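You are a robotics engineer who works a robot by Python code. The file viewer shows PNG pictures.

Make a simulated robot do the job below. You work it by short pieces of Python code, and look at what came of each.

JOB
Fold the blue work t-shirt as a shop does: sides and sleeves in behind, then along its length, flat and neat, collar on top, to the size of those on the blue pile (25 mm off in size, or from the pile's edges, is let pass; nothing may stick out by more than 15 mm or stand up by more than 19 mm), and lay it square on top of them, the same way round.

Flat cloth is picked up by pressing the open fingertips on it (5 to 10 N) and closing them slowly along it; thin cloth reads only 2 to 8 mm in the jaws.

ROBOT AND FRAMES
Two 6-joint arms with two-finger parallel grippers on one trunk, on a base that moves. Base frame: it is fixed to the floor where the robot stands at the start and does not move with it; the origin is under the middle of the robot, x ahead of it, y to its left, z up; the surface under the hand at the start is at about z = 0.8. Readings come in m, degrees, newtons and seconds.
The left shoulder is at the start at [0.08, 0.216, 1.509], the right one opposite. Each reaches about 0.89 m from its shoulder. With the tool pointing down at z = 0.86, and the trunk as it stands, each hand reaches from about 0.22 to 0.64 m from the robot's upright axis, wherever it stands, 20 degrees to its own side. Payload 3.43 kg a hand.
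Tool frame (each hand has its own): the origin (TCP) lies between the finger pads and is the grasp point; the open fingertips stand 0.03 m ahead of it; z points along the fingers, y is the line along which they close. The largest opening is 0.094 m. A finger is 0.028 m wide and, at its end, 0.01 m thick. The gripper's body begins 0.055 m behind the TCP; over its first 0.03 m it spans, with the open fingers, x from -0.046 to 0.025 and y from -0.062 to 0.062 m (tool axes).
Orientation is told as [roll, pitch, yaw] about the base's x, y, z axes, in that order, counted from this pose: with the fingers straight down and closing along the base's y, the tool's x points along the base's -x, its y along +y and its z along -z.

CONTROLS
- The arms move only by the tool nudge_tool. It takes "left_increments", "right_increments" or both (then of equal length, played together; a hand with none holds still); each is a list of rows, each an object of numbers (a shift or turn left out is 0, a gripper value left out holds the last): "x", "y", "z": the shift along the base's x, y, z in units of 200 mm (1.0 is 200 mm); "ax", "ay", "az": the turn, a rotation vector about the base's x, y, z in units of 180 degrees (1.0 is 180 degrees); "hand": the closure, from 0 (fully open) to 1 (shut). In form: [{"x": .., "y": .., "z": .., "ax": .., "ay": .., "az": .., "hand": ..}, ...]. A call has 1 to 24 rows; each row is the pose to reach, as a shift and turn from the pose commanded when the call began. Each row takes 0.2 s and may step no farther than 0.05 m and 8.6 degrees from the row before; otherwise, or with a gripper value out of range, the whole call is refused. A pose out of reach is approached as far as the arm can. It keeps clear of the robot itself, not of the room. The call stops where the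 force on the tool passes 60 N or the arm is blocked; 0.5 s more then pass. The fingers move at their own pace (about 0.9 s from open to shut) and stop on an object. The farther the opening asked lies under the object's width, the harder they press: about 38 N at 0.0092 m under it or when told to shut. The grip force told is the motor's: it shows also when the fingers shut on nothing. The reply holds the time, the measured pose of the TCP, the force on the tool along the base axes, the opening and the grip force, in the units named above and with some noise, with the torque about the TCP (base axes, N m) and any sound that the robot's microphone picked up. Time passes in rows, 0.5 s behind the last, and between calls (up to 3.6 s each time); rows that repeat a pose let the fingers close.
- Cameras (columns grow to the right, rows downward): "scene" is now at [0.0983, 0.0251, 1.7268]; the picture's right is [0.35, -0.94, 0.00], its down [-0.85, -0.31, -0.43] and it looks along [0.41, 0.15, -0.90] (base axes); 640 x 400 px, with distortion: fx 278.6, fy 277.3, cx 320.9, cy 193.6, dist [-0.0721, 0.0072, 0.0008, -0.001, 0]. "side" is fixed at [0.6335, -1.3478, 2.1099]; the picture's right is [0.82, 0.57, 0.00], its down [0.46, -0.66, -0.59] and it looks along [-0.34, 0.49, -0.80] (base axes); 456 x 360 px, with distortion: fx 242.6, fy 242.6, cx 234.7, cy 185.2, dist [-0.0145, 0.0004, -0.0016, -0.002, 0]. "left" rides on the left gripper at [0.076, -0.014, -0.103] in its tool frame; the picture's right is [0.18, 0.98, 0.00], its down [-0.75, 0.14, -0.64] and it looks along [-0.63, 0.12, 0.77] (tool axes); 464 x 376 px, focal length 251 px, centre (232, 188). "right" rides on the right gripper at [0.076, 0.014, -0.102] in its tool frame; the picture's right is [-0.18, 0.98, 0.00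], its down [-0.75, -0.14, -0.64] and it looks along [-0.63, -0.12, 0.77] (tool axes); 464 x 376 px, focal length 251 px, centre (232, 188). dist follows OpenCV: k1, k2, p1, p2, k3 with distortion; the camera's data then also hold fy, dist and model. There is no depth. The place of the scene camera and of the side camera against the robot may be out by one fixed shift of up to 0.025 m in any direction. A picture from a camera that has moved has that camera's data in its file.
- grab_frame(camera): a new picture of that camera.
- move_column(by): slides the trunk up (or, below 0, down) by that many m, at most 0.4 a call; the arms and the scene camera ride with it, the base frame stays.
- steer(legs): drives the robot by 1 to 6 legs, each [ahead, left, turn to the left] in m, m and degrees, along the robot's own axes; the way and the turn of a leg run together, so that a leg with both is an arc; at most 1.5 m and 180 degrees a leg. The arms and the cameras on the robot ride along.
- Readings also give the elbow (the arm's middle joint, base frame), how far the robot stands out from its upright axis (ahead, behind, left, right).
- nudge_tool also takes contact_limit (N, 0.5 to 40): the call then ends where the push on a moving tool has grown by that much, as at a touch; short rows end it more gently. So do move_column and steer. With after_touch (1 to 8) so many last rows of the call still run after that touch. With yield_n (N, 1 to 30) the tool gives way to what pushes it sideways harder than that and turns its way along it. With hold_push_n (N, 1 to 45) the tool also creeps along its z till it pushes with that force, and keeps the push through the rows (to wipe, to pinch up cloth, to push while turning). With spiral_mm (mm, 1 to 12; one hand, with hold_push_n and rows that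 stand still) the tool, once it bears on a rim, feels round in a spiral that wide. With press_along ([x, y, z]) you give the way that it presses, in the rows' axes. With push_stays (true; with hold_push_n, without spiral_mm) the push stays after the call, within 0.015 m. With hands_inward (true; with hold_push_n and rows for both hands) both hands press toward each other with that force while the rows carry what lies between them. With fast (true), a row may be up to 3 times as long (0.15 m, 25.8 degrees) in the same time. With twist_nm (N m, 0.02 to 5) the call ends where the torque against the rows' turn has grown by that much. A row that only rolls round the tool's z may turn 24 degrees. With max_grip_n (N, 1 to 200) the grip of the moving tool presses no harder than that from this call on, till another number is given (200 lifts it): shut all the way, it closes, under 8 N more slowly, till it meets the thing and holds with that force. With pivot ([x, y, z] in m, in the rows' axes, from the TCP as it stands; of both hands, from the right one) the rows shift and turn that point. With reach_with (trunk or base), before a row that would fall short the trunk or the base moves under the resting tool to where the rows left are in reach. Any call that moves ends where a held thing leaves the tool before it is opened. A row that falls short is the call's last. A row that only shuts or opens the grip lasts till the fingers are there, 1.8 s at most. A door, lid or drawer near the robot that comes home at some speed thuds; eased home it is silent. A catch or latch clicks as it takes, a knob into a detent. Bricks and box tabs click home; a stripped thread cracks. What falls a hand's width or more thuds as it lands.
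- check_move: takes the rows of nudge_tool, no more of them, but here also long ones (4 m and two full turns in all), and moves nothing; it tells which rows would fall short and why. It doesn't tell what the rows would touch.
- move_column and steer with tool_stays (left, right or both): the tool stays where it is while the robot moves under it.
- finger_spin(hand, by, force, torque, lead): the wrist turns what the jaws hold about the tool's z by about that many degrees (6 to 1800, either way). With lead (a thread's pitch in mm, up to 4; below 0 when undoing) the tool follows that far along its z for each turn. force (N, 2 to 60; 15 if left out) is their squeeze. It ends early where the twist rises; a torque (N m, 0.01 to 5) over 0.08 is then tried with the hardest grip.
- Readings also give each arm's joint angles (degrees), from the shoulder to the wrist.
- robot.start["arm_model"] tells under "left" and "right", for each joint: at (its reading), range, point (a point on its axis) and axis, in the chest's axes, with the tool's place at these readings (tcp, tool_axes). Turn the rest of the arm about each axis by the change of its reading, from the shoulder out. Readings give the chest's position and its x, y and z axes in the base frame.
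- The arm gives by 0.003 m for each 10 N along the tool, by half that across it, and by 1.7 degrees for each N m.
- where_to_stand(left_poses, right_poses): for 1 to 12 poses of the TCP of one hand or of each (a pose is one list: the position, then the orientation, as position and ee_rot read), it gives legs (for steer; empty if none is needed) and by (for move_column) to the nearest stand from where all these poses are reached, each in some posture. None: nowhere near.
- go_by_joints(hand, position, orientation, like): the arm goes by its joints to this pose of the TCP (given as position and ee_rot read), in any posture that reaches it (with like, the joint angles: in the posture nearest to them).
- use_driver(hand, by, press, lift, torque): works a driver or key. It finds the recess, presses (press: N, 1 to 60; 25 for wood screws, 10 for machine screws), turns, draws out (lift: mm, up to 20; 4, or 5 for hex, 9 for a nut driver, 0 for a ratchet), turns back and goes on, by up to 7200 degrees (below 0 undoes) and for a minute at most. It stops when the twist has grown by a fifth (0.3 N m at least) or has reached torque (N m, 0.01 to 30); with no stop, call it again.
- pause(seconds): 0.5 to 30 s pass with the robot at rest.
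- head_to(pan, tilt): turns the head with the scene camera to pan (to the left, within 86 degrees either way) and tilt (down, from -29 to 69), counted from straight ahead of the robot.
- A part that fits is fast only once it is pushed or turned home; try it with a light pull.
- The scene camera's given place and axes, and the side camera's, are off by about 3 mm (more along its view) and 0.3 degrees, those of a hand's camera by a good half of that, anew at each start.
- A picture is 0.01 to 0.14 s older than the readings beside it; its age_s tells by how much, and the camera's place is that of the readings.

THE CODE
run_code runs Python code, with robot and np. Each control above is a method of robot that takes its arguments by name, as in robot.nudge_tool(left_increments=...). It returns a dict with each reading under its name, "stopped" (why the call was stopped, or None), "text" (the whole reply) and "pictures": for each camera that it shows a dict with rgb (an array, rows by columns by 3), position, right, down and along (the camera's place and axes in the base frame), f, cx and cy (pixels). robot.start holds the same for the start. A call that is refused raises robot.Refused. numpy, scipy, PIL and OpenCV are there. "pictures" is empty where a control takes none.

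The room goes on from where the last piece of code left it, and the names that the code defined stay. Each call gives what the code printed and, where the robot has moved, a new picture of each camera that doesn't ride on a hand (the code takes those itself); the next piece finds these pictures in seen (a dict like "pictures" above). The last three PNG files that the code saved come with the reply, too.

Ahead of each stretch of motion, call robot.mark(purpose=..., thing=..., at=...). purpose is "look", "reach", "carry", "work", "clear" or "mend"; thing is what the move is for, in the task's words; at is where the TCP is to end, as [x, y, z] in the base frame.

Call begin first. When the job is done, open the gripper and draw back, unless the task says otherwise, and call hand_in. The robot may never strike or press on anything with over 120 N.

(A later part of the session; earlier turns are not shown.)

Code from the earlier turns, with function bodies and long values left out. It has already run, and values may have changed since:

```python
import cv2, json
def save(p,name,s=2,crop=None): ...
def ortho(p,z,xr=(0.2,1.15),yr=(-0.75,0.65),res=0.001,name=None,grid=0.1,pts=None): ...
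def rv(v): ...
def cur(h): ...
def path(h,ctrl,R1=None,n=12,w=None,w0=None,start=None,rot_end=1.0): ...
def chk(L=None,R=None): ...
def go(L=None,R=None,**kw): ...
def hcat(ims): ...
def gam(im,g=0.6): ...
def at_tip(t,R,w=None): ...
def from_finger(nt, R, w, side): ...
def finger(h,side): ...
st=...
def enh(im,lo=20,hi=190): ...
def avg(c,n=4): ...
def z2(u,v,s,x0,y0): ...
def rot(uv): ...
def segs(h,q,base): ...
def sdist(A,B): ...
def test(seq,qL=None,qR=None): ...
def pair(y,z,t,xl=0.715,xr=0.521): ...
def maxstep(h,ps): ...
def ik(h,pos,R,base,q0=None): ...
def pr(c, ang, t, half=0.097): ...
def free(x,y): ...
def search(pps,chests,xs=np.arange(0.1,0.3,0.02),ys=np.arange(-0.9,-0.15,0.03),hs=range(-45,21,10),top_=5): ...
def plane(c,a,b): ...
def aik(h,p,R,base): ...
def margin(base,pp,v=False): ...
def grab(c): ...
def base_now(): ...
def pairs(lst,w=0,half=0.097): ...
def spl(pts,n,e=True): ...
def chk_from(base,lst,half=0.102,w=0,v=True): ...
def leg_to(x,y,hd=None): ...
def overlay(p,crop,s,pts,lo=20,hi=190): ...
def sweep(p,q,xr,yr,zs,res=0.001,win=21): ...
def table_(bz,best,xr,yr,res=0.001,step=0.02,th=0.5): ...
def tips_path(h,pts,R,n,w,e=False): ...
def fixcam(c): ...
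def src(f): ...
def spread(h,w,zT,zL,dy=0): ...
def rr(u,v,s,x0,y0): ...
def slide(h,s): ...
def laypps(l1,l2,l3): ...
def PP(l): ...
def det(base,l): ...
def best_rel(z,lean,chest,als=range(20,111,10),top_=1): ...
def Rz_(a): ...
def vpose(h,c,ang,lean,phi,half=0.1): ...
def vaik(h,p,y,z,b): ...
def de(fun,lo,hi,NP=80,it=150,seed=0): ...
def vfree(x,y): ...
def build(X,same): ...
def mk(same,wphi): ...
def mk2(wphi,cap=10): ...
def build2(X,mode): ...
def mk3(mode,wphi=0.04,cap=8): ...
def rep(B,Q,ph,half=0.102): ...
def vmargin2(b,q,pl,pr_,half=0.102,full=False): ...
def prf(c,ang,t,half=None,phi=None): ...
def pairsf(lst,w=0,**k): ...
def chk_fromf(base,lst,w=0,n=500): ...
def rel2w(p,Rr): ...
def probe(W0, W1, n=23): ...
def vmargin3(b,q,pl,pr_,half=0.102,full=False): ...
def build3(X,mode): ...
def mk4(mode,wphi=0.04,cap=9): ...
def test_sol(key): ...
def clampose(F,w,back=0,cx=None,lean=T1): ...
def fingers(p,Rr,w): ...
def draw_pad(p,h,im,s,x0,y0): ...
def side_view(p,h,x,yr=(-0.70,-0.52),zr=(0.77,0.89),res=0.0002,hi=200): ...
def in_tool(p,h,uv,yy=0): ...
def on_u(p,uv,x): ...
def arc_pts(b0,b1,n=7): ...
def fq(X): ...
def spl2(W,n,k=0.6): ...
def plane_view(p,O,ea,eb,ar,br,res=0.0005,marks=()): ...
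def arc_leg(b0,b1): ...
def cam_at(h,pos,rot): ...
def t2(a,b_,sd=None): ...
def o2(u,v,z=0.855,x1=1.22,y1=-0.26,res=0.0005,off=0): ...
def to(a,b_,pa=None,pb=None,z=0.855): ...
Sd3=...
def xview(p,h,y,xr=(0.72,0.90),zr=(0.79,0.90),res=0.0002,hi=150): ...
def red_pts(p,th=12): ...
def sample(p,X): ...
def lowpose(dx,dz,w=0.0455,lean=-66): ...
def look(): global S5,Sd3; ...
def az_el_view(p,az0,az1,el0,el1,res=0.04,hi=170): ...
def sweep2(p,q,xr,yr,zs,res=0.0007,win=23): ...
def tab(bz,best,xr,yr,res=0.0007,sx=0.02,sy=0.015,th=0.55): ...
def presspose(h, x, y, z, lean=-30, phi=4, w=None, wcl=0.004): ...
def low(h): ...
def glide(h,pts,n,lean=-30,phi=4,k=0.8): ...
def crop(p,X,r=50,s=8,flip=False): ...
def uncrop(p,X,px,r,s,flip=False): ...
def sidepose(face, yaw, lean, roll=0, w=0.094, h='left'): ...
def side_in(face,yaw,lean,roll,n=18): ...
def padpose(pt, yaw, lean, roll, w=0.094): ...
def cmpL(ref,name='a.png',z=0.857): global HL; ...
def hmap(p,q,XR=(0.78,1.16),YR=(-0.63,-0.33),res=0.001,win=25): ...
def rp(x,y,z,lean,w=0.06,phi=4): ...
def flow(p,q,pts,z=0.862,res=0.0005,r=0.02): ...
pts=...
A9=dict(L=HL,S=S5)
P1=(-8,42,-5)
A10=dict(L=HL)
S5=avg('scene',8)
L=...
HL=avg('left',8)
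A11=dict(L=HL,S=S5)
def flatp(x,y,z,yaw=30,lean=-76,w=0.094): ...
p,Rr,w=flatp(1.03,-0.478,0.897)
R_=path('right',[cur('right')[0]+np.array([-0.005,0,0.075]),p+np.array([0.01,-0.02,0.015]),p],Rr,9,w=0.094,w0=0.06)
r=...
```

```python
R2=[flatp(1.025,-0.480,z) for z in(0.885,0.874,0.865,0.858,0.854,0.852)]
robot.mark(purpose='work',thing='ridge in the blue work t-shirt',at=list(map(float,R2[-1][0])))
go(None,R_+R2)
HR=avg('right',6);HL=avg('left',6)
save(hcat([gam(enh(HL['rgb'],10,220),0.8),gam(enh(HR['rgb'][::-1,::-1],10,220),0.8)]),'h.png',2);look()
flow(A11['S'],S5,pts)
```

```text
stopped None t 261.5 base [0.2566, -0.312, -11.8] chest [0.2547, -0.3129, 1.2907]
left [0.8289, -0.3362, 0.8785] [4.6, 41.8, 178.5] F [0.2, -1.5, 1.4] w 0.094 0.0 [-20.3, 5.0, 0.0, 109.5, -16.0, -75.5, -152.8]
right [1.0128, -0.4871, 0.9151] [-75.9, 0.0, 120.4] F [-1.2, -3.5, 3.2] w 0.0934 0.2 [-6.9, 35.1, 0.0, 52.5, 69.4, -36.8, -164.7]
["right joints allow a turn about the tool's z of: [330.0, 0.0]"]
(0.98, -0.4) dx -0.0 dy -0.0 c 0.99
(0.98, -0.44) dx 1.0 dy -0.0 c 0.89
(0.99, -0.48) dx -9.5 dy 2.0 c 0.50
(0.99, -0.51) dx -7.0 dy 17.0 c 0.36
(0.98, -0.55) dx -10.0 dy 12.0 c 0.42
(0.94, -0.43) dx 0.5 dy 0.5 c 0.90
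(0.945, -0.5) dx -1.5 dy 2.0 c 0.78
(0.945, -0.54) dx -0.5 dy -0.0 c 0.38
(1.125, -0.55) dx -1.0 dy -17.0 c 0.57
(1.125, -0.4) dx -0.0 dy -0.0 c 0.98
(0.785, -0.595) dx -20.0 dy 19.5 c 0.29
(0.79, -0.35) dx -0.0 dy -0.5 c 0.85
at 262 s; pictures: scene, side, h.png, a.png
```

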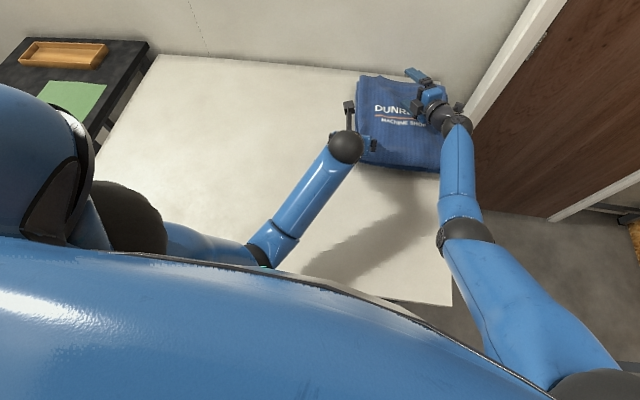

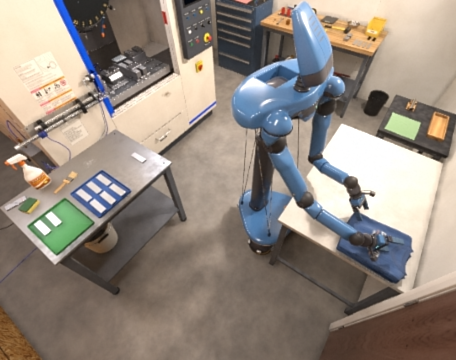

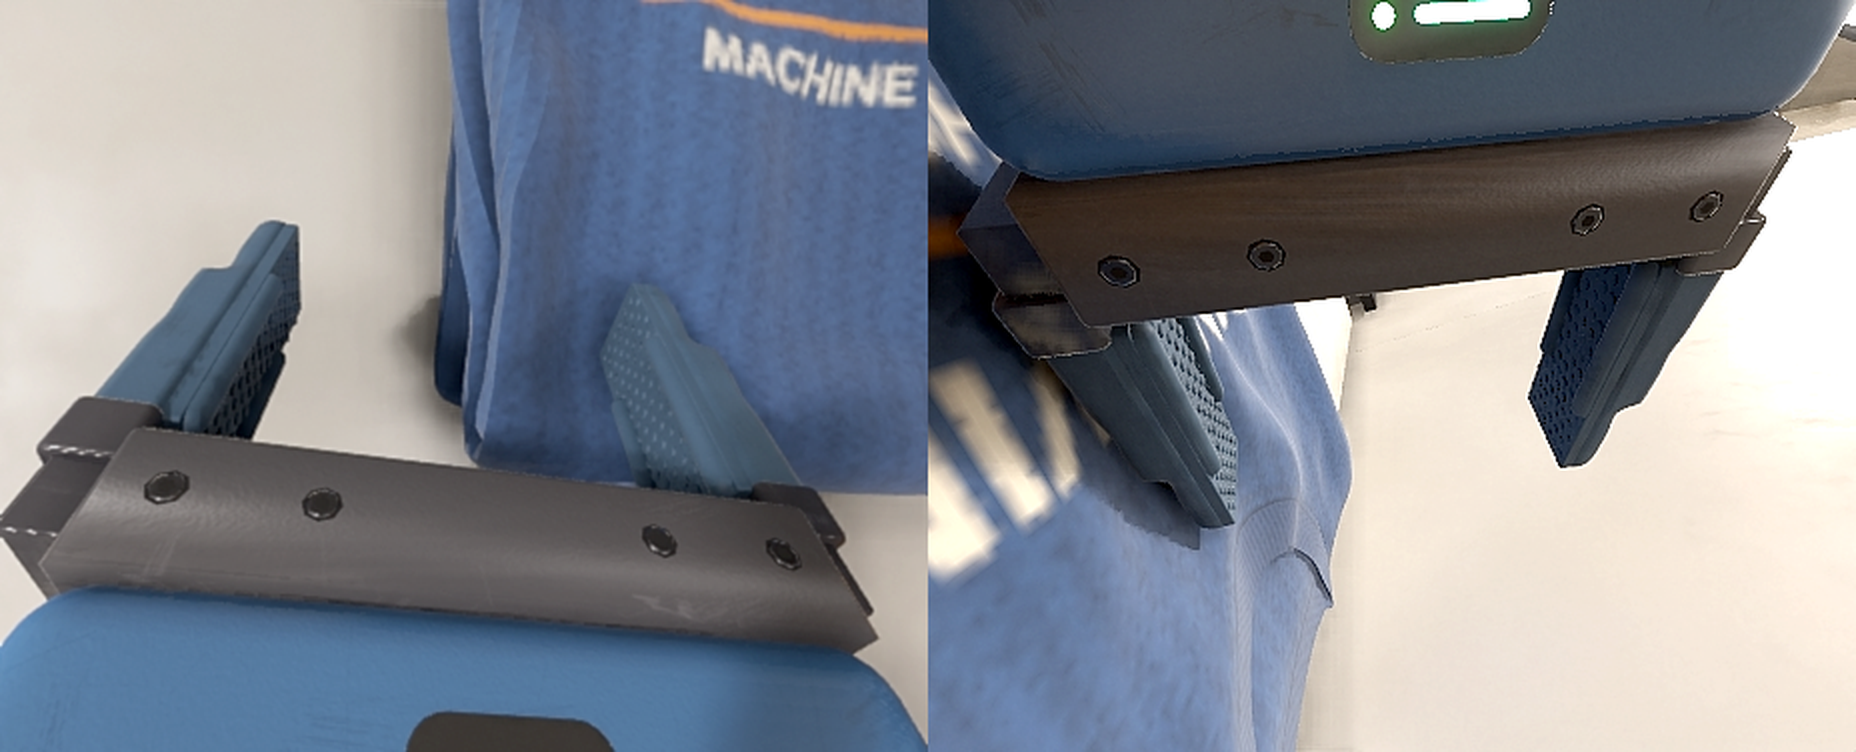

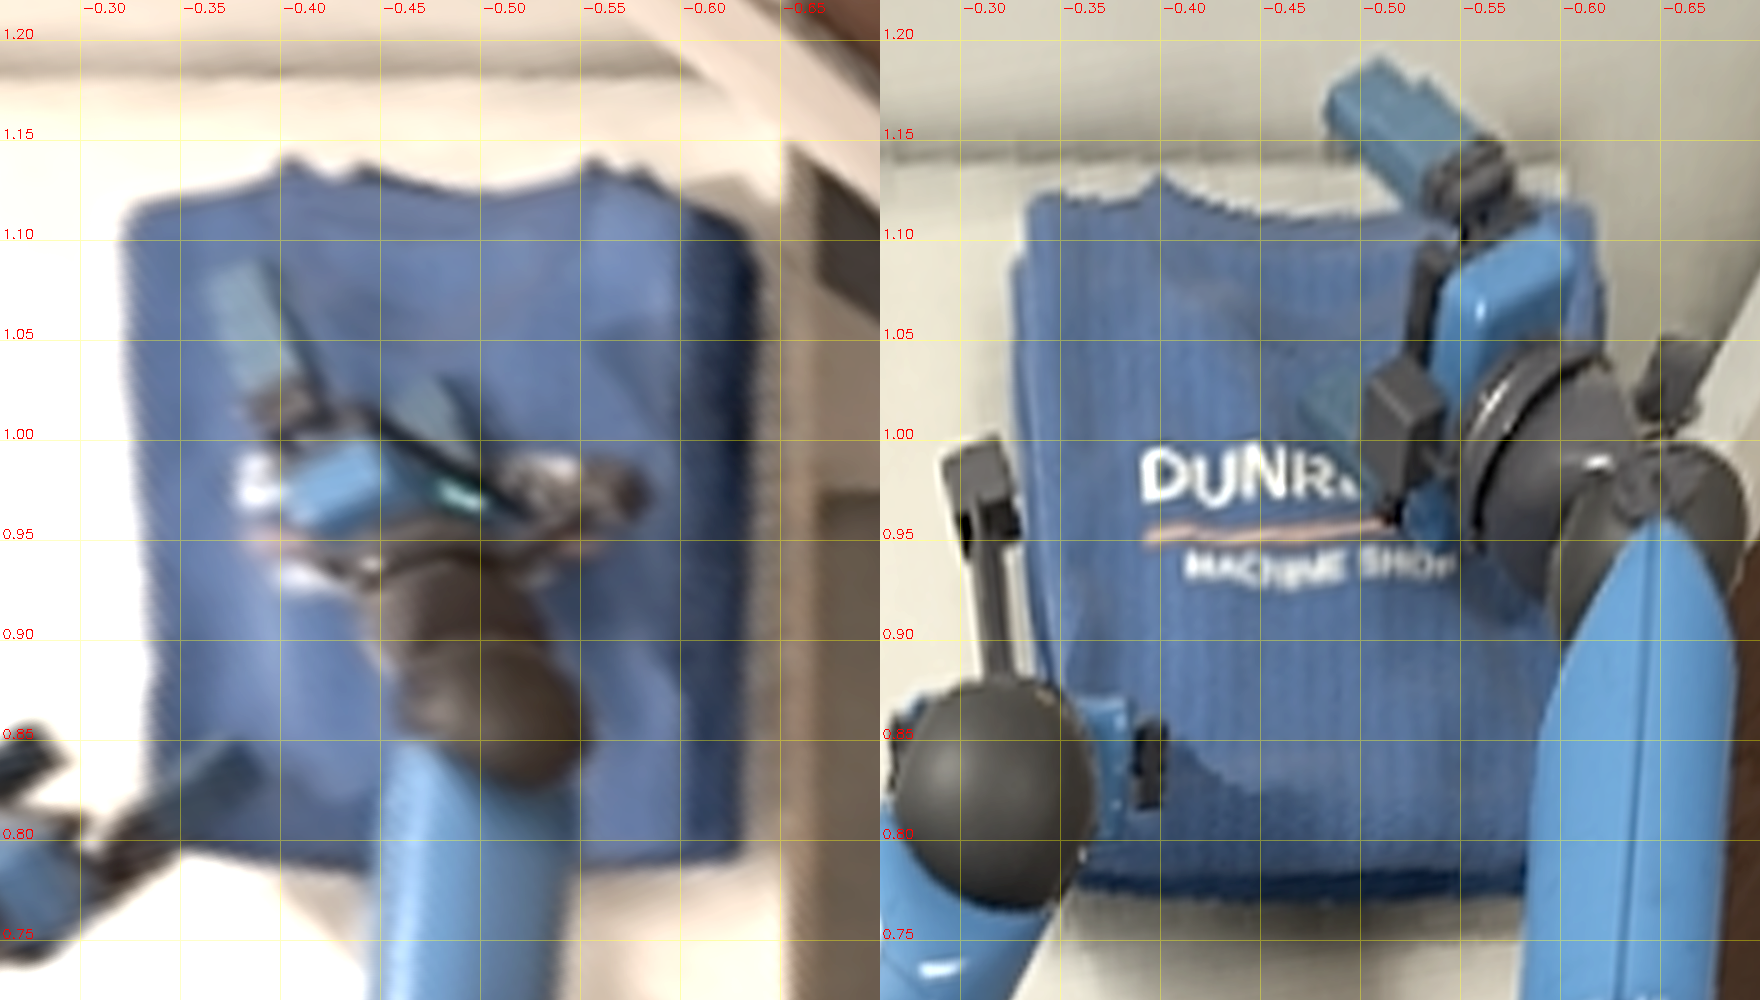

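```python
R_=[flatp(x,y,z,yw) for x,y,z,yw in[(1.025,-0.480,0.857,30),(1.023,-0.481,0.868,30),(1.013,-0.487,0.882,30),(0.995,-0.498,0.890,29),(0.975,-0.510,0.890,28),(0.960,-0.519,0.882,27),(0.955,-0.522,0.870,27),(0.955,-0.522,0.861,27),(0.955,-0.522,0.855,27),(0.955,-0.522,0.852,27),(0.955,-0.522,0.8515,27)]]
pR=flatp(0.87,-0.56,0.95,8,-50)
R3=[flatp(0.955,-0.522,0.858,27),flatp(0.954,-0.522,0.872,27,-75)]
R3+=path('right',[R3[-1][0]+np.array([-0.01,0,0.06]),pR[0]],pR[1],8,start=R3[-1][:2])
pL=padpose([0.865,-0.375,0.96],-8,45,-5)
L3=[padpose([0.8355,-0.385,0.856],*P1),padpose([0.8355,-0.385,0.868],*P1)]
L3+=path('left',[pL[0]],pL[1],8,start=L3[-1][:2])
r=chk(None,R_+R3);r2=chk(L3);print(maxstep('right',R_+R3))
if 'fall short' not in r['text']+r2['text']:
    robot.mark(purpose='work',thing='ridge in the blue work t-shirt',at=list(map(float,R_[-1][0])))
    go(None,R_)
    robot.mark(purpose='clear',thing='blue work t-shirt',at=list(map(float,R3[-1][0])))
    go(L3,R3)
    HR=avg('right',8);HL=avg('left',8)
    save(hcat([gam(enh(HL['rgb'],10,220),0.8),gam(enh(HR['rgb'][::-1,::-1],10,220),0.8)]),'h.png',2);look()
    XR=(0.78,1.16);YR=(-0.63,-0.32)
    Z,C=sweep2(HL,HR,XR,YR,np.arange(0.835,0.895,0.001),win=27);tab(Z,C,XR,YR,th=0.42)
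```

```text
every row is in reach
every row is in reach
(np.float64(0.0233), np.float64(4.19))
stopped None t 263.9 base [0.2566, -0.312, -11.8] chest [0.2549, -0.313, 1.2907]
left [0.829, -0.3362, 0.8784] [4.6, 41.8, 178.4] F [0.1, -1.4, 1.3] w 0.094 0.2 [-20.3, 5.0, 0.0, 109.5, -16.0, -75.5, -152.8]
right [0.9411, -0.5294, 0.9142] [-75.8, 0.2, 117.0] F [0.5, -3.4, 1.7] w 0.0937 0.1 [-2.3, 20.5, 0.0, 76.2, 59.9, -41.7, -152.6]
["right joints allow a turn about the tool's z of: [320.0, -20.0]"]
stopped None t 266.5 base [0.2566, -0.312, -11.8] chest [0.255, -0.3129, 1.2907]
left [0.8562, -0.3251, 0.9872] [4.8, 44.3, 178.9] F [-1.5, -0.9, -0.1] w 0.094 0.2 [-17.3, 14.2, 0.0, 117.9, -14.7, -89.6, -159.6]
right [0.883, -0.5574, 1.0127] [-50.1, 0.0, 97.6] F [1.0, -1.4, -0.5] w 0.0937 0.0 [-6.8, 22.3, 0.0, 107.5, 9.8, -80.6, -99.7]
["left joints allow a turn about the tool's z of: [10.0, -330.0]", "right joints allow a turn about the tool's z of: [270.0, -70.0]"]
      328  342  358  373  388  403  418  433  448  463  478  493  508  523  538  553  568  583  598  613  628
1.15    .    .    .    .    .    .    .    .    .    .    .    .    .    .    .    .    .    .    .    .    .
1.13    .    .    .    .    .    .    .    .    .    .    .    .    .    .    .    .    .    .    .    .    .
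1.11    .    .    .    .    .    .    .    .    .    .    .    .    .    .    .    .    .    .    .    .    .
1.09    .    .    .    .    .    .    .    .    .    .   48   49    .    .   60   60   61    .    .    .    .
1.07    .    .    .   40    .    .    .    .    .    .   65    .    .    .   60   60   59    .    .    .    .
1.05   60    .   41   58   57    .   62    .   58   57    .    .    .   61   60   58   58   59    .    .    .
1.03   60   69   85   58   57   57    .   65    .    .    .    .    .    .    .   58   57   59    .    .    .
1.01   61   66   85   91   58   48   57    .    .   69   64   69   63   52   50   55   58   58    .    .    .
0.99   66   66   79    .   61   58   40   57   45   43   70   71   69   81   67   58   58   58    .    .    .
0.97   58   60    .   60   62   63   41   56   51   59   69   70   68   51   53   58   58   59    .    .    .
0.95   56   59   62   61   61   64   64   59   58   61   66   69   69   63   61   58   58   91    .    .    .
0.93    .    .    .   58   58   65   65   73    .    .    .    .    .   64   62   60   58   59    .    .    .
0.91    .    .    .    .    .    .    .   81    .    .    .    .    .   62   62   59   59    .    .    .    .
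0.89    .    .    .    .    .    .    .    .    .    .    .    .    .   63   65    .   62   62   87    .    .
0.87    .    .    .    .    .    .    .    .    .    .    .    .    .   66   68   68    .   63   86    .    .
0.85   41    .    .    .    .    .    .    .    .    .    .    .    .    .   68   67   67    .    .    .    .
0.83    .    .    .    .    .    .    .    .    .    .    .    .    .    .    .    .    .    .    .    .    .
0.81    .    .    .    .    .    .    .    .    .    .    .    .    .    .    .    .    .    .    .    .    .
0.79    .    .    .    .    .    .    .    .    .    .    .    .    .    .    .    .    .    .    .    .    .
at 266 s; pictures: scene, side, h.png, a.png
```

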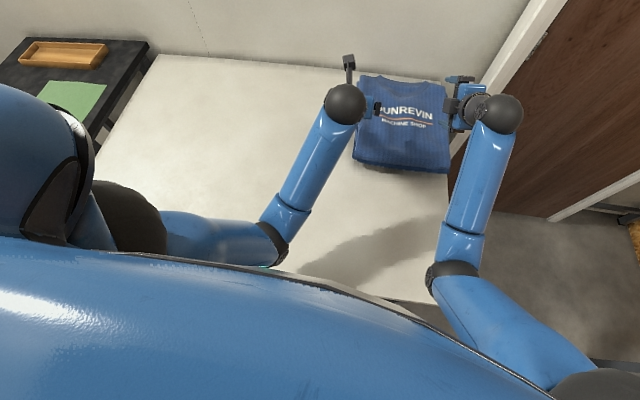

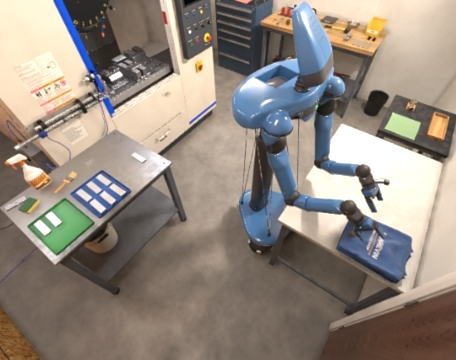

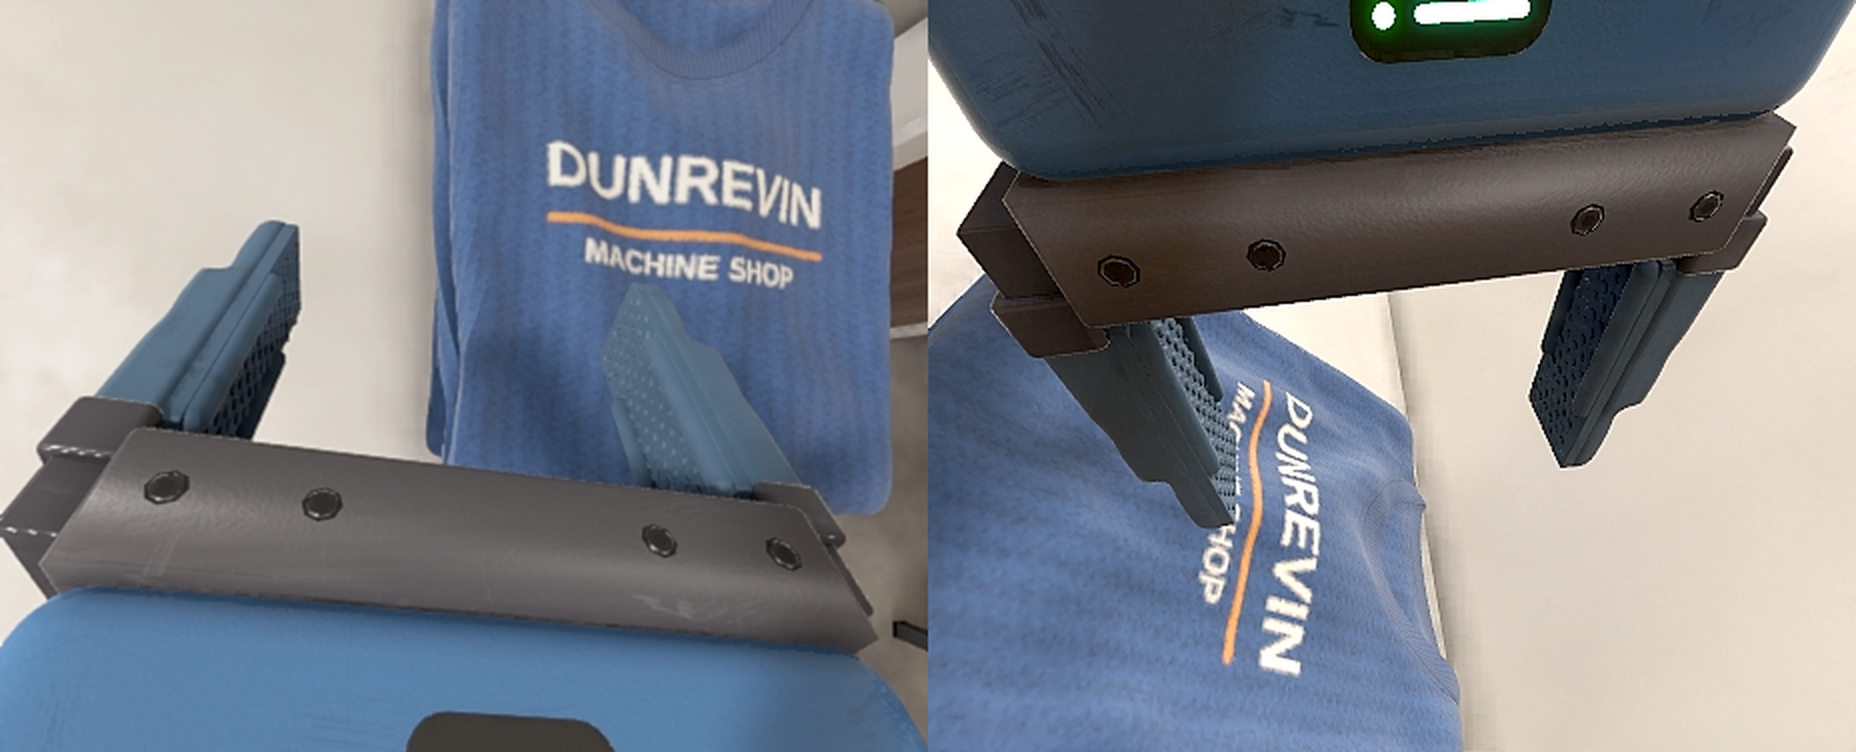

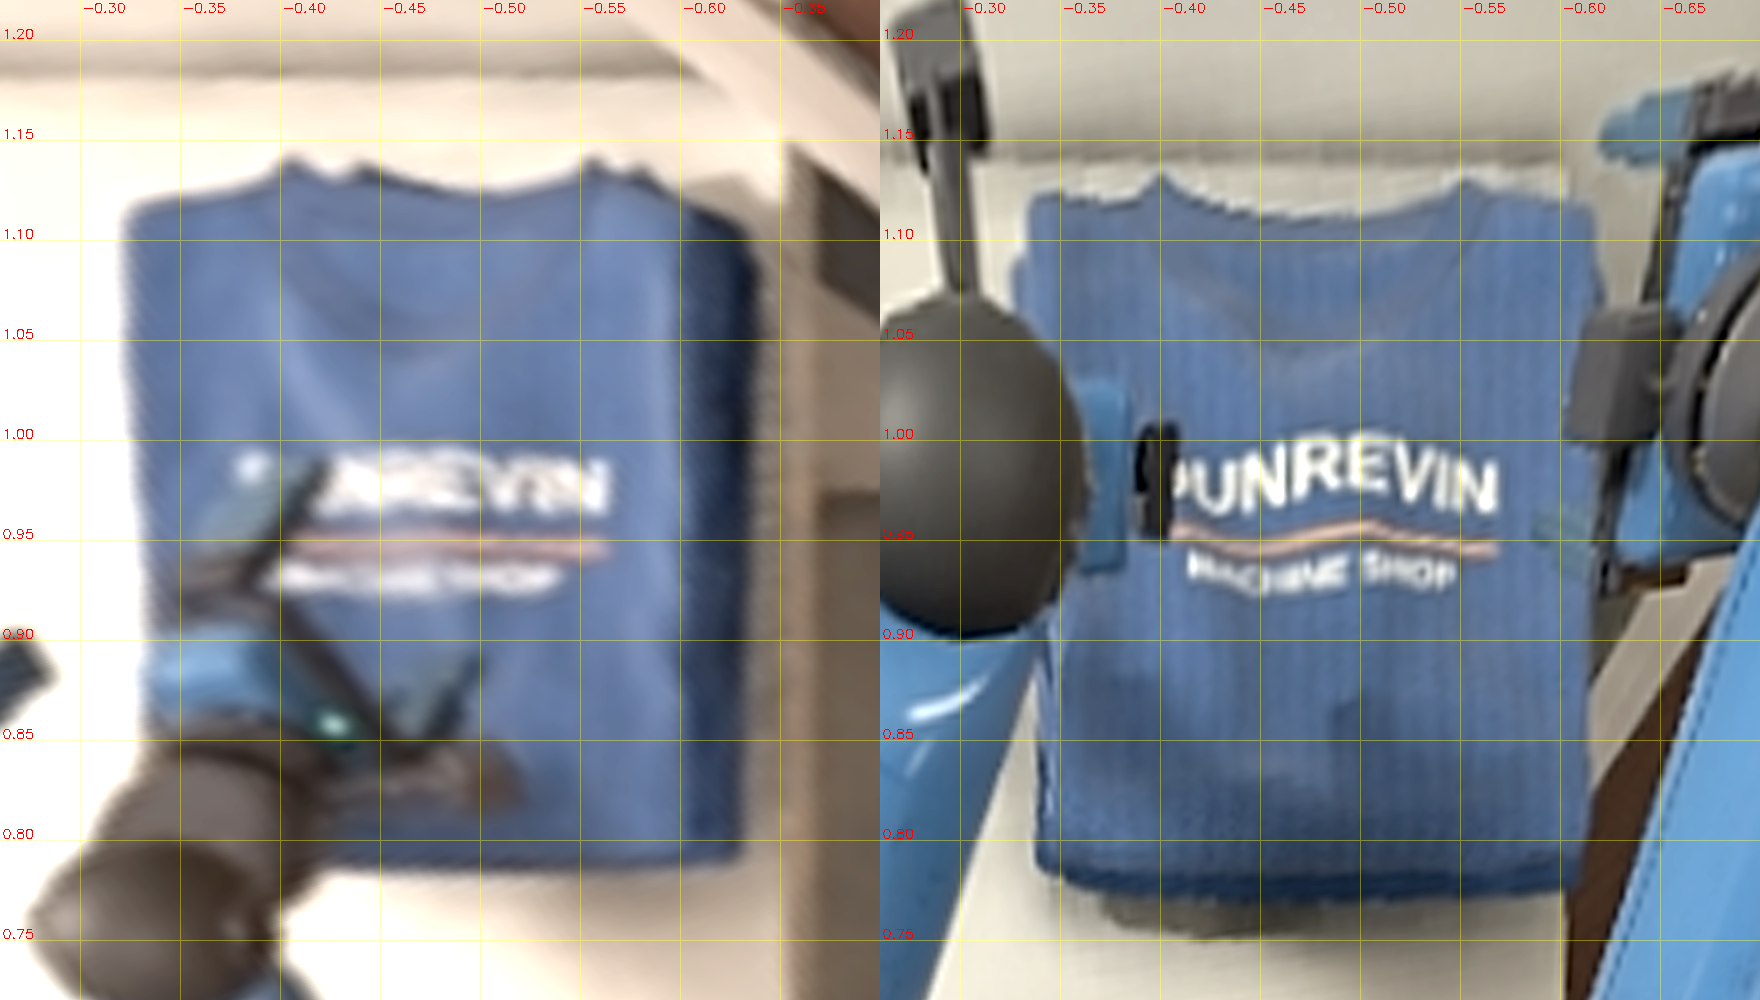

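```python
A12=dict(L=HL,R=HR,S=S5,D=Sd3)
pL=padpose([0.76,-0.30,1.02],-8,55,-8);pR=flatp(0.76,-0.60,1.01,8,-55)
L=path('left',[pL[0]],pL[1],7);R_=path('right',[pR[0]],pR[1],7)
r=chk(L,R_)
if 'fall short' not in r['text']:
    robot.mark(purpose='clear',thing='blue work t-shirt',at=list(map(float,L[-1][0])))
    go(L,R_)
    HR=avg('right',10);HL=avg('left',10)
    save(hcat([gam(enh(HL['rgb'],10,220),0.8),gam(enh(HR['rgb'][::-1,::-1],10,220),0.8)]),'h.png',2);look()
    A13=dict(L=HL,R=HR,S=S5,D=Sd3)
```

```text
left hand would fall short: row 7 (row 7: joint 3 at its end (1 is at the shoulder); short by 0.005 m and 0.0 degrees; the last pose is in reach with the trunk moved by 0.05 m; with reach_with the robot looks for a place from which the rows are in reach)
at 266 s; pictures: scene, side
```

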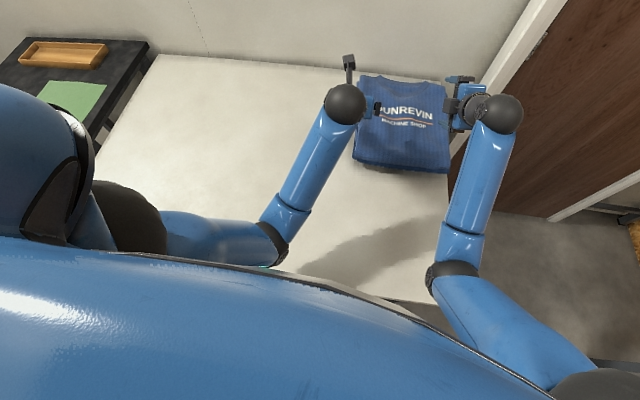

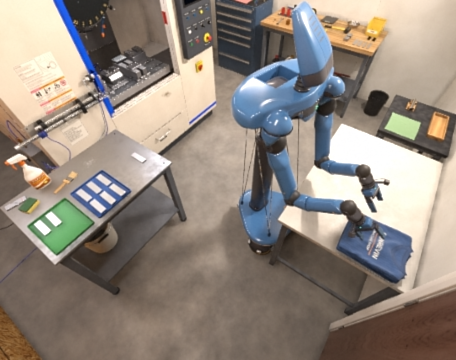

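```python
pL=padpose([0.795,-0.295,1.01],-10,56,-10);pR=flatp(0.765,-0.60,1.00,8,-52)
L=path('left',[pL[0]],pL[1],7);R_=path('right',[pR[0]],pR[1],7)
r=chk(L,R_)
if 'fall short' not in r['text']:
    robot.mark(purpose='clear',thing='blue work t-shirt',at=list(map(float,L[-1][0])))
    go(L,R_)
    HR=avg('right',10);HL=avg('left',10)
    save(hcat([gam(enh(HL['rgb'],10,220),0.8),gam(enh(HR['rgb'][::-1,::-1],10,220),0.8)]),'h.png',2);look()
    A13=dict(L=HL,R=HR,S=S5,D=Sd3)
```

```text
every row is in reach
stopped None t 268.5 base [0.2566, -0.312, -11.8] chest [0.2551, -0.313, 1.2907]
left [0.7809, -0.2438, 1.0297] [14.7, 55.0, -171.9] F [-1.1, -0.1, -2.3] w 0.094 0.0 [-10.6, -2.8, 0.0, 142.1, -10.6, -83.7, -161.6]
right [0.7762, -0.5983, 1.0628] [-52.2, 0.0, 98.1] F [0.6, -2.3, -0.9] w 0.0937 0.1 [2.1, 14.3, 0.0, 131.0, 17.3, -95.0, -102.4]
["left joints allow a turn about the tool's z of: [10.0, -330.0]", "right joints allow a turn about the tool's z of: [270.0, -70.0]"]
at 268 s; pictures: scene, side, h.png, a.png
```

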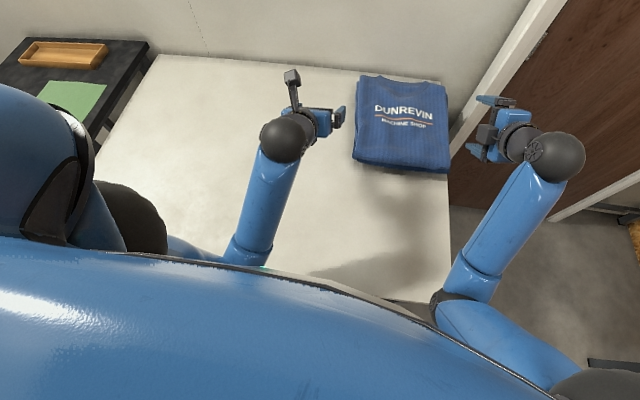

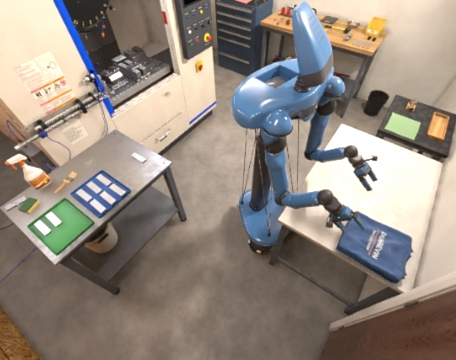

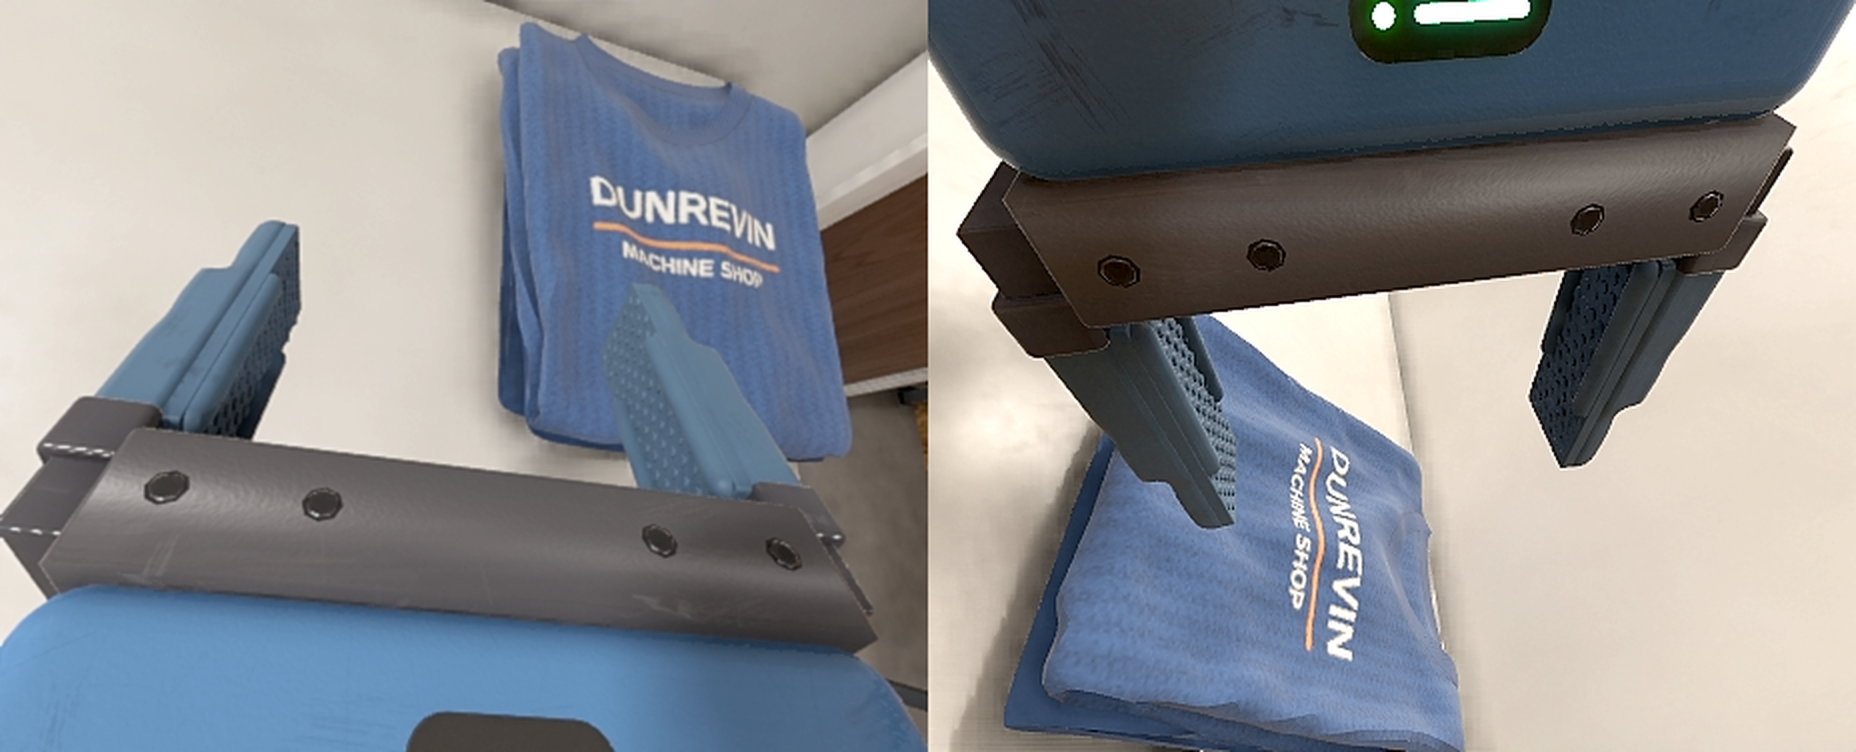

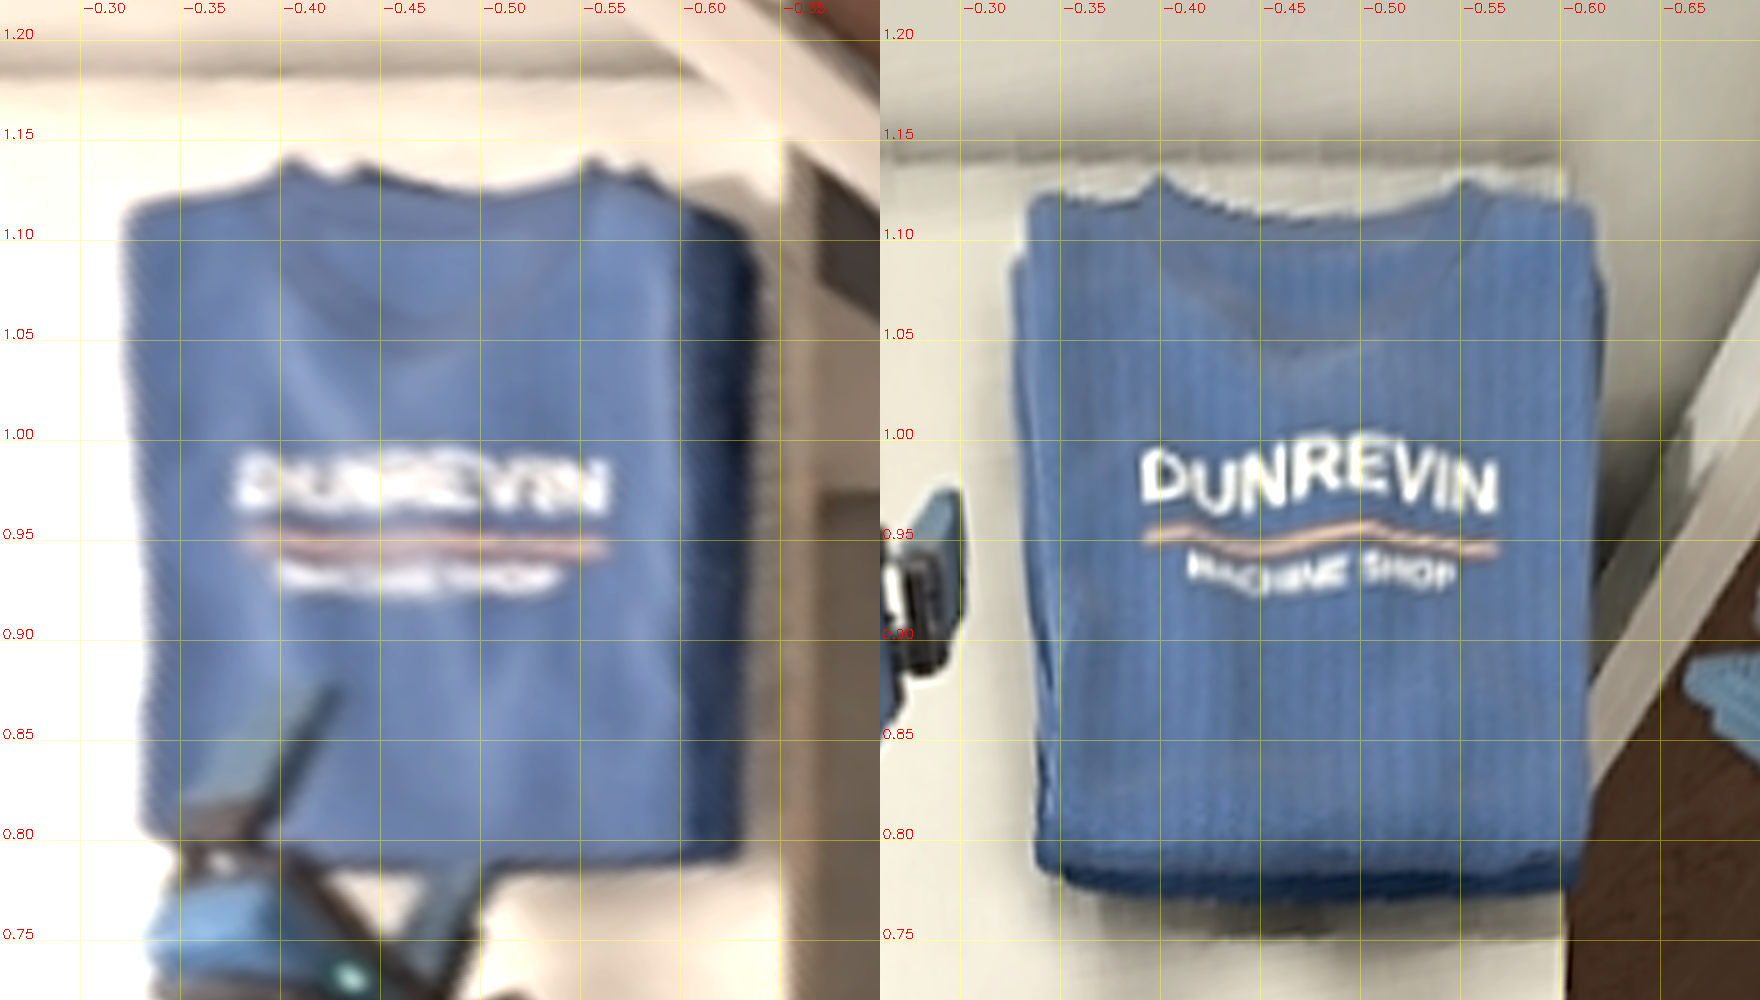

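```python
XR=(0.78,1.16);YR=(-0.63,-0.31);res=0.0007;zs=np.arange(0.835,0.897,0.001)
def fingermask(p):
    # mask of the gripper in a hand picture
    m=np.full(p['rgb'].shape[:2],255,np.uint8);return m
def gm(h):
    m=np.full((376,464),255,np.uint8)
    polysL=[[(0,260),(20,215),(40,195),(100,130),(135,105),(153,110),(153,160),(130,220),(310,240),(298,175),(315,138),(335,142),(362,175),(398,240),(425,255),(445,320),(464,350),(464,376),(0,376)]]
    if h=='L': cv2.fillPoly(m,[np.array(polysL[0])],0)
    else:
        P=[(0,0),(464,0),(464,20),(438,60),(420,130),(385,140),(345,230),(318,238),(297,200),(305,135),(135,160),(158,215),(156,268),(133,265),(105,243),(50,182),(28,170),(12,115),(35,85),(0,30)]
        cv2.fillPoly(m,[np.array([(463-u,375-v) for u,v in P])],0)
    return m
def stack(p,h):
    m=dict(p);m['rgb']=np.repeat(gm(h)[...,None],3,2);out=[]
    for z in zs:
        A=cv2.cvtColor(ortho(p,z,XR,YR,res,grid=0),cv2.COLOR_RGB2GRAY).astype(np.float32);M=ortho(m,z,XR,YR,res,grid=0)[...,0]>250
        A=cv2.GaussianBlur(A,(0,0),1.0)-cv2.GaussianBlur(A,(0,0),4.0);A=A/np.sqrt(cv2.GaussianBlur(A*A,(0,0),5)+0.05)
        out.append((A,cv2.erode(M.astype(np.uint8),np.ones((9,9)))>0))
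    return out
V=[stack(A12['L'],'L'),stack(A12['R'],'R'),stack(A13['L'],'L'),stack(A13['R'],'R')]
CC=[]
for k in range(len(zs)):
    s=0;n=0
    for i in range(4):
        for j in range(i):
            M=(V[i][k][1]&V[j][k][1]).astype(np.float32);s=s+cv2.GaussianBlur(V[i][k][0]*V[j][k][0]*M,(0,0),7);n=n+cv2.GaussianBlur(M,(0,0),7)
    CC.append(s/(n+0.6))
CC=np.array(CC);Z=zs[CC.argmax(0)];C=CC.max(0)
tab(Z,C,XR,YR,th=0.2,sx=0.015)
ok=(C>0.25);ok[:int(0.04/res)]=0;ok[-int(0.02/res):]=0;ok[:,:int(0.03/res)]=0;ok[:,-int(0.025/res):]=0
print(np.percentile(Z[ok],[10,25,50,75,90,99,99.8]))
im=cv2.applyColorMap(np.clip((Z-0.845)/0.04*255,0,255).astype(np.uint8),cv2.COLORMAP_JET)[...,::-1].copy();im[C<0.2]=0
save(hcat([im,gam(enh(ortho(A13['L'],0.861,XR,YR,res,grid=0.05),10,220),0.8)]),'a.png',2)
```

```text
318  332  348  363  378  393  408  423  438  453  468  483  498  513  528  543  558  573  588  603  618
1.15    .    .    .    .    .   42   41   36   48   46   59   49   53   46    .    .   43    .    .    .    .
1.14    .    .   51   48   45    .    .   43   42   41   41   41   42   43   44   52   54    .   53    .    .
1.12   86   61   62   58   55   50   59   63   50   51   50   49   48   48    .   61   65   63   62    .    .
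1.11   58   63   70   71   48   50   65   51   48   60   57   49   50   51   56    .   71   71   72   56    .
1.09   48   64   68   78   55   60   52   50   49   48   48   48   50   53   57   60   61   62   65   48   57
1.08   54   67   73   60   56   50   52   59   73   56   48   48   55   57   60   60   60   59   61   57   59
1.06   56   66   73   73   57   57   53   61   58   58    .    .    .   63   60   60   58   58   59   71   58
1.05   36   67   73   61   57   57   60   63   61   57   57   60   63   63   61   59   58   57   59   65   59
1.03   59   67   67   59   57   57   57   64   65    .   60   64   66   65   62   59   57   57   59   63   59
1.02   59   66   73   61   57   58   56   57   65   67   67   68   69   68   65   59   57   57   59   52   58
1.00   59   66   73   60   58   59   63   64   61   68   69   70   70   69   58   66   57   57   58   51   43
0.99   48   59   72   63   54   61   58   56   57   59   68   70   71   68   65   60   57   57   58   64   60
0.97   52   59   71   63   61   62   63   57   56   59   66   70   70   66   63   59   57   58   59   63   60
0.96   51   58   70   63   61   62   64   58   56   58   63   67   69   63   61   58   57   58   59   67   60
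0.94   50   56   69   62   59   60   64   62   58   60   62   67   69   66   63   60   59   58   59   66   60
0.93   51   57   68   60   58   59   65   62   58   57   59   65   67   65   63   61   58   58   60   65   60
0.91   51   59   70   64   59   59   63    .   85    .   59   59   65   63   62   61   58   59   63   65   61
0.90   52   60   70   69   60   59   63    .    .    .    .   59   62   62   63   63   61   61   64   67   55
0.88   53    .   72   68   59   59   62    .    .    .   78    .    .   62   65   66   64   63   62   66    .
0.87   53   62   73    .   59   58   69    .    .    .    .   79    .   63   67   68   67   65   63   64    .
0.85   54   88   73   63   60   54    .    .    .    .    .    .    .   64   67   67   66   66   65   66    .
0.84   54   51   73   86   59   56   90    .    .    .    .    .    .   65   68   67   65   66   67   64   56
0.82    .    .   72   63   61    .    .    .    .    .    .    .    .    .   69   67   66   68   69    .   56
0.81    .    .    .    .    .    .    .    .    .    .    .    .    .    .   70   69   68   69   68   63   62
0.79    .    .    .    .    .    .    .    .    .    .    .    .    .    .    .    .    .    .   35    .   90
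[0.856 0.858 0.861 0.866 0.869 0.878 0.891]
at 268 s; pictures: a.png
```

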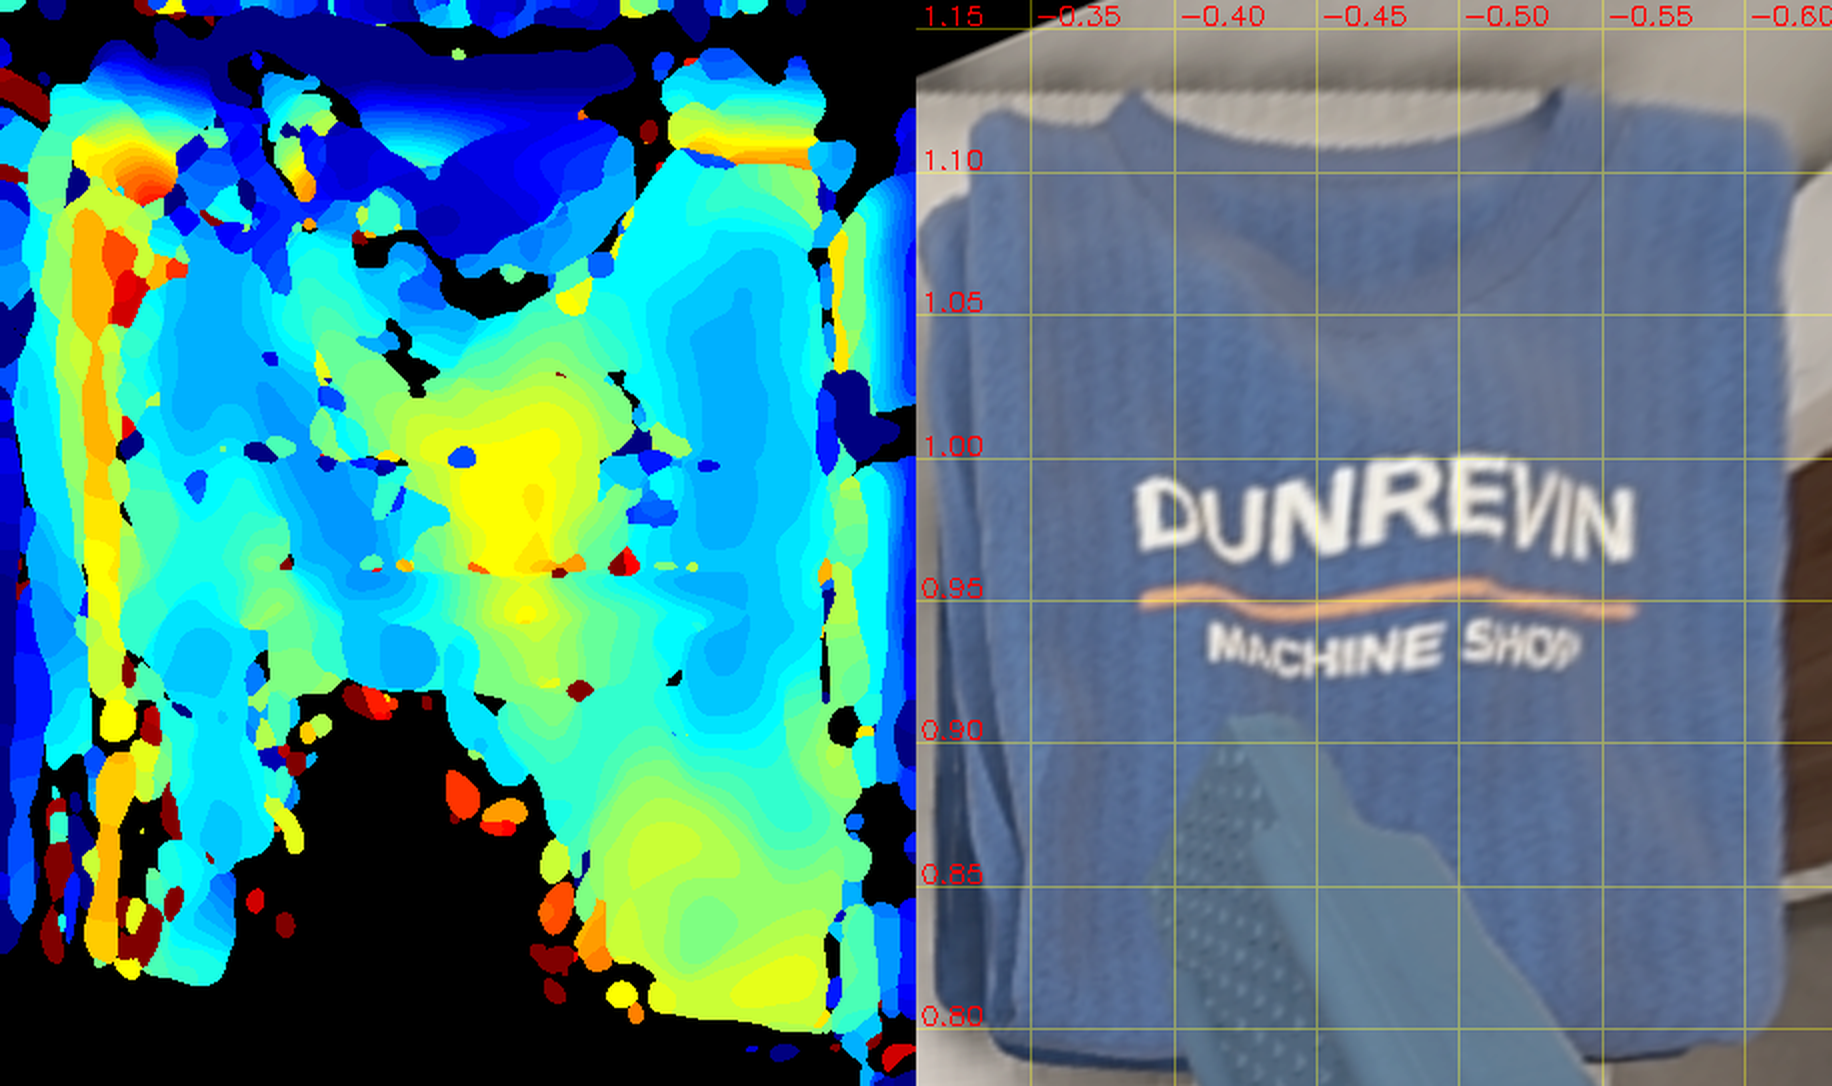

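```python
def edge_y(p,x,z,yr):
    im=ortho(p,z,(x-0.004,x+0.004),yr,0.0002,grid=0).astype(float).mean(0);b=im[:,2]-im[:,0];ys=np.arange(yr[1],yr[0],-0.0002)[:len(b)]
    g=im.mean(1);lo,hi=np.percentile(g,10),np.percentile(g,90);i=np.where(g<(lo+hi)/2)[0]
    return ys[i[0]],ys[i[-1]]
S=A13['S'].copy();S['position']=S['position']+np.array([0,0.003,0])
for x in(1.10,1.09,1.07,1.04,1.0,0.95,0.9,0.85,0.82):
    print(x,'scene %.4f'%edge_y(S,x,0.837,(-0.36,-0.305))[0],'L12 %.4f'%edge_y(A12['L'],x,0.837,(-0.36,-0.30))[0],'L13 %.4f'%edge_y(A13['L'],x,0.837,(-0.36,-0.29))[0])
print(A12['L']['position'],A13['L']['position'])
save(hcat([gam(enh(ortho(q,0.836,(0.76,1.18),(-0.66,-0.29),0.0005,grid=0.02),10,220),0.8) for q in(A13['L'],A13['R'])]),'a.png',1)
st=robot.start['pictures']['side'];save(hcat([st['rgb'],Sd3['rgb'].astype(np.uint8)]),'s.png',2)
```

```text
Traceback (most recent call last):
  File "code171", line 7, in <module>
    print(x,'scene %.4f'%edge_y(S,x,0.837,(-0.36,-0.305))[0],'L12 %.4f'%edge_y(A12['L'],x,0.837,(-0.36,-0.30))[0],'L13 %.4f'%edge_y(A13['L'],x,0.837,(-0.36,-0.29))[0])
                                                                        ~~~~~~^^^^^^^^^^^^^^^^^^^^^^^^^^^^^^^^
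  File "code171", line 4, in edge_y
    return ys[i[0]],ys[i[-1]]
              ~^^^
IndexError: index 0 is out of bounds for axis 0 with size 0
at 268 s; pictures: none, as the robot has not moved
```

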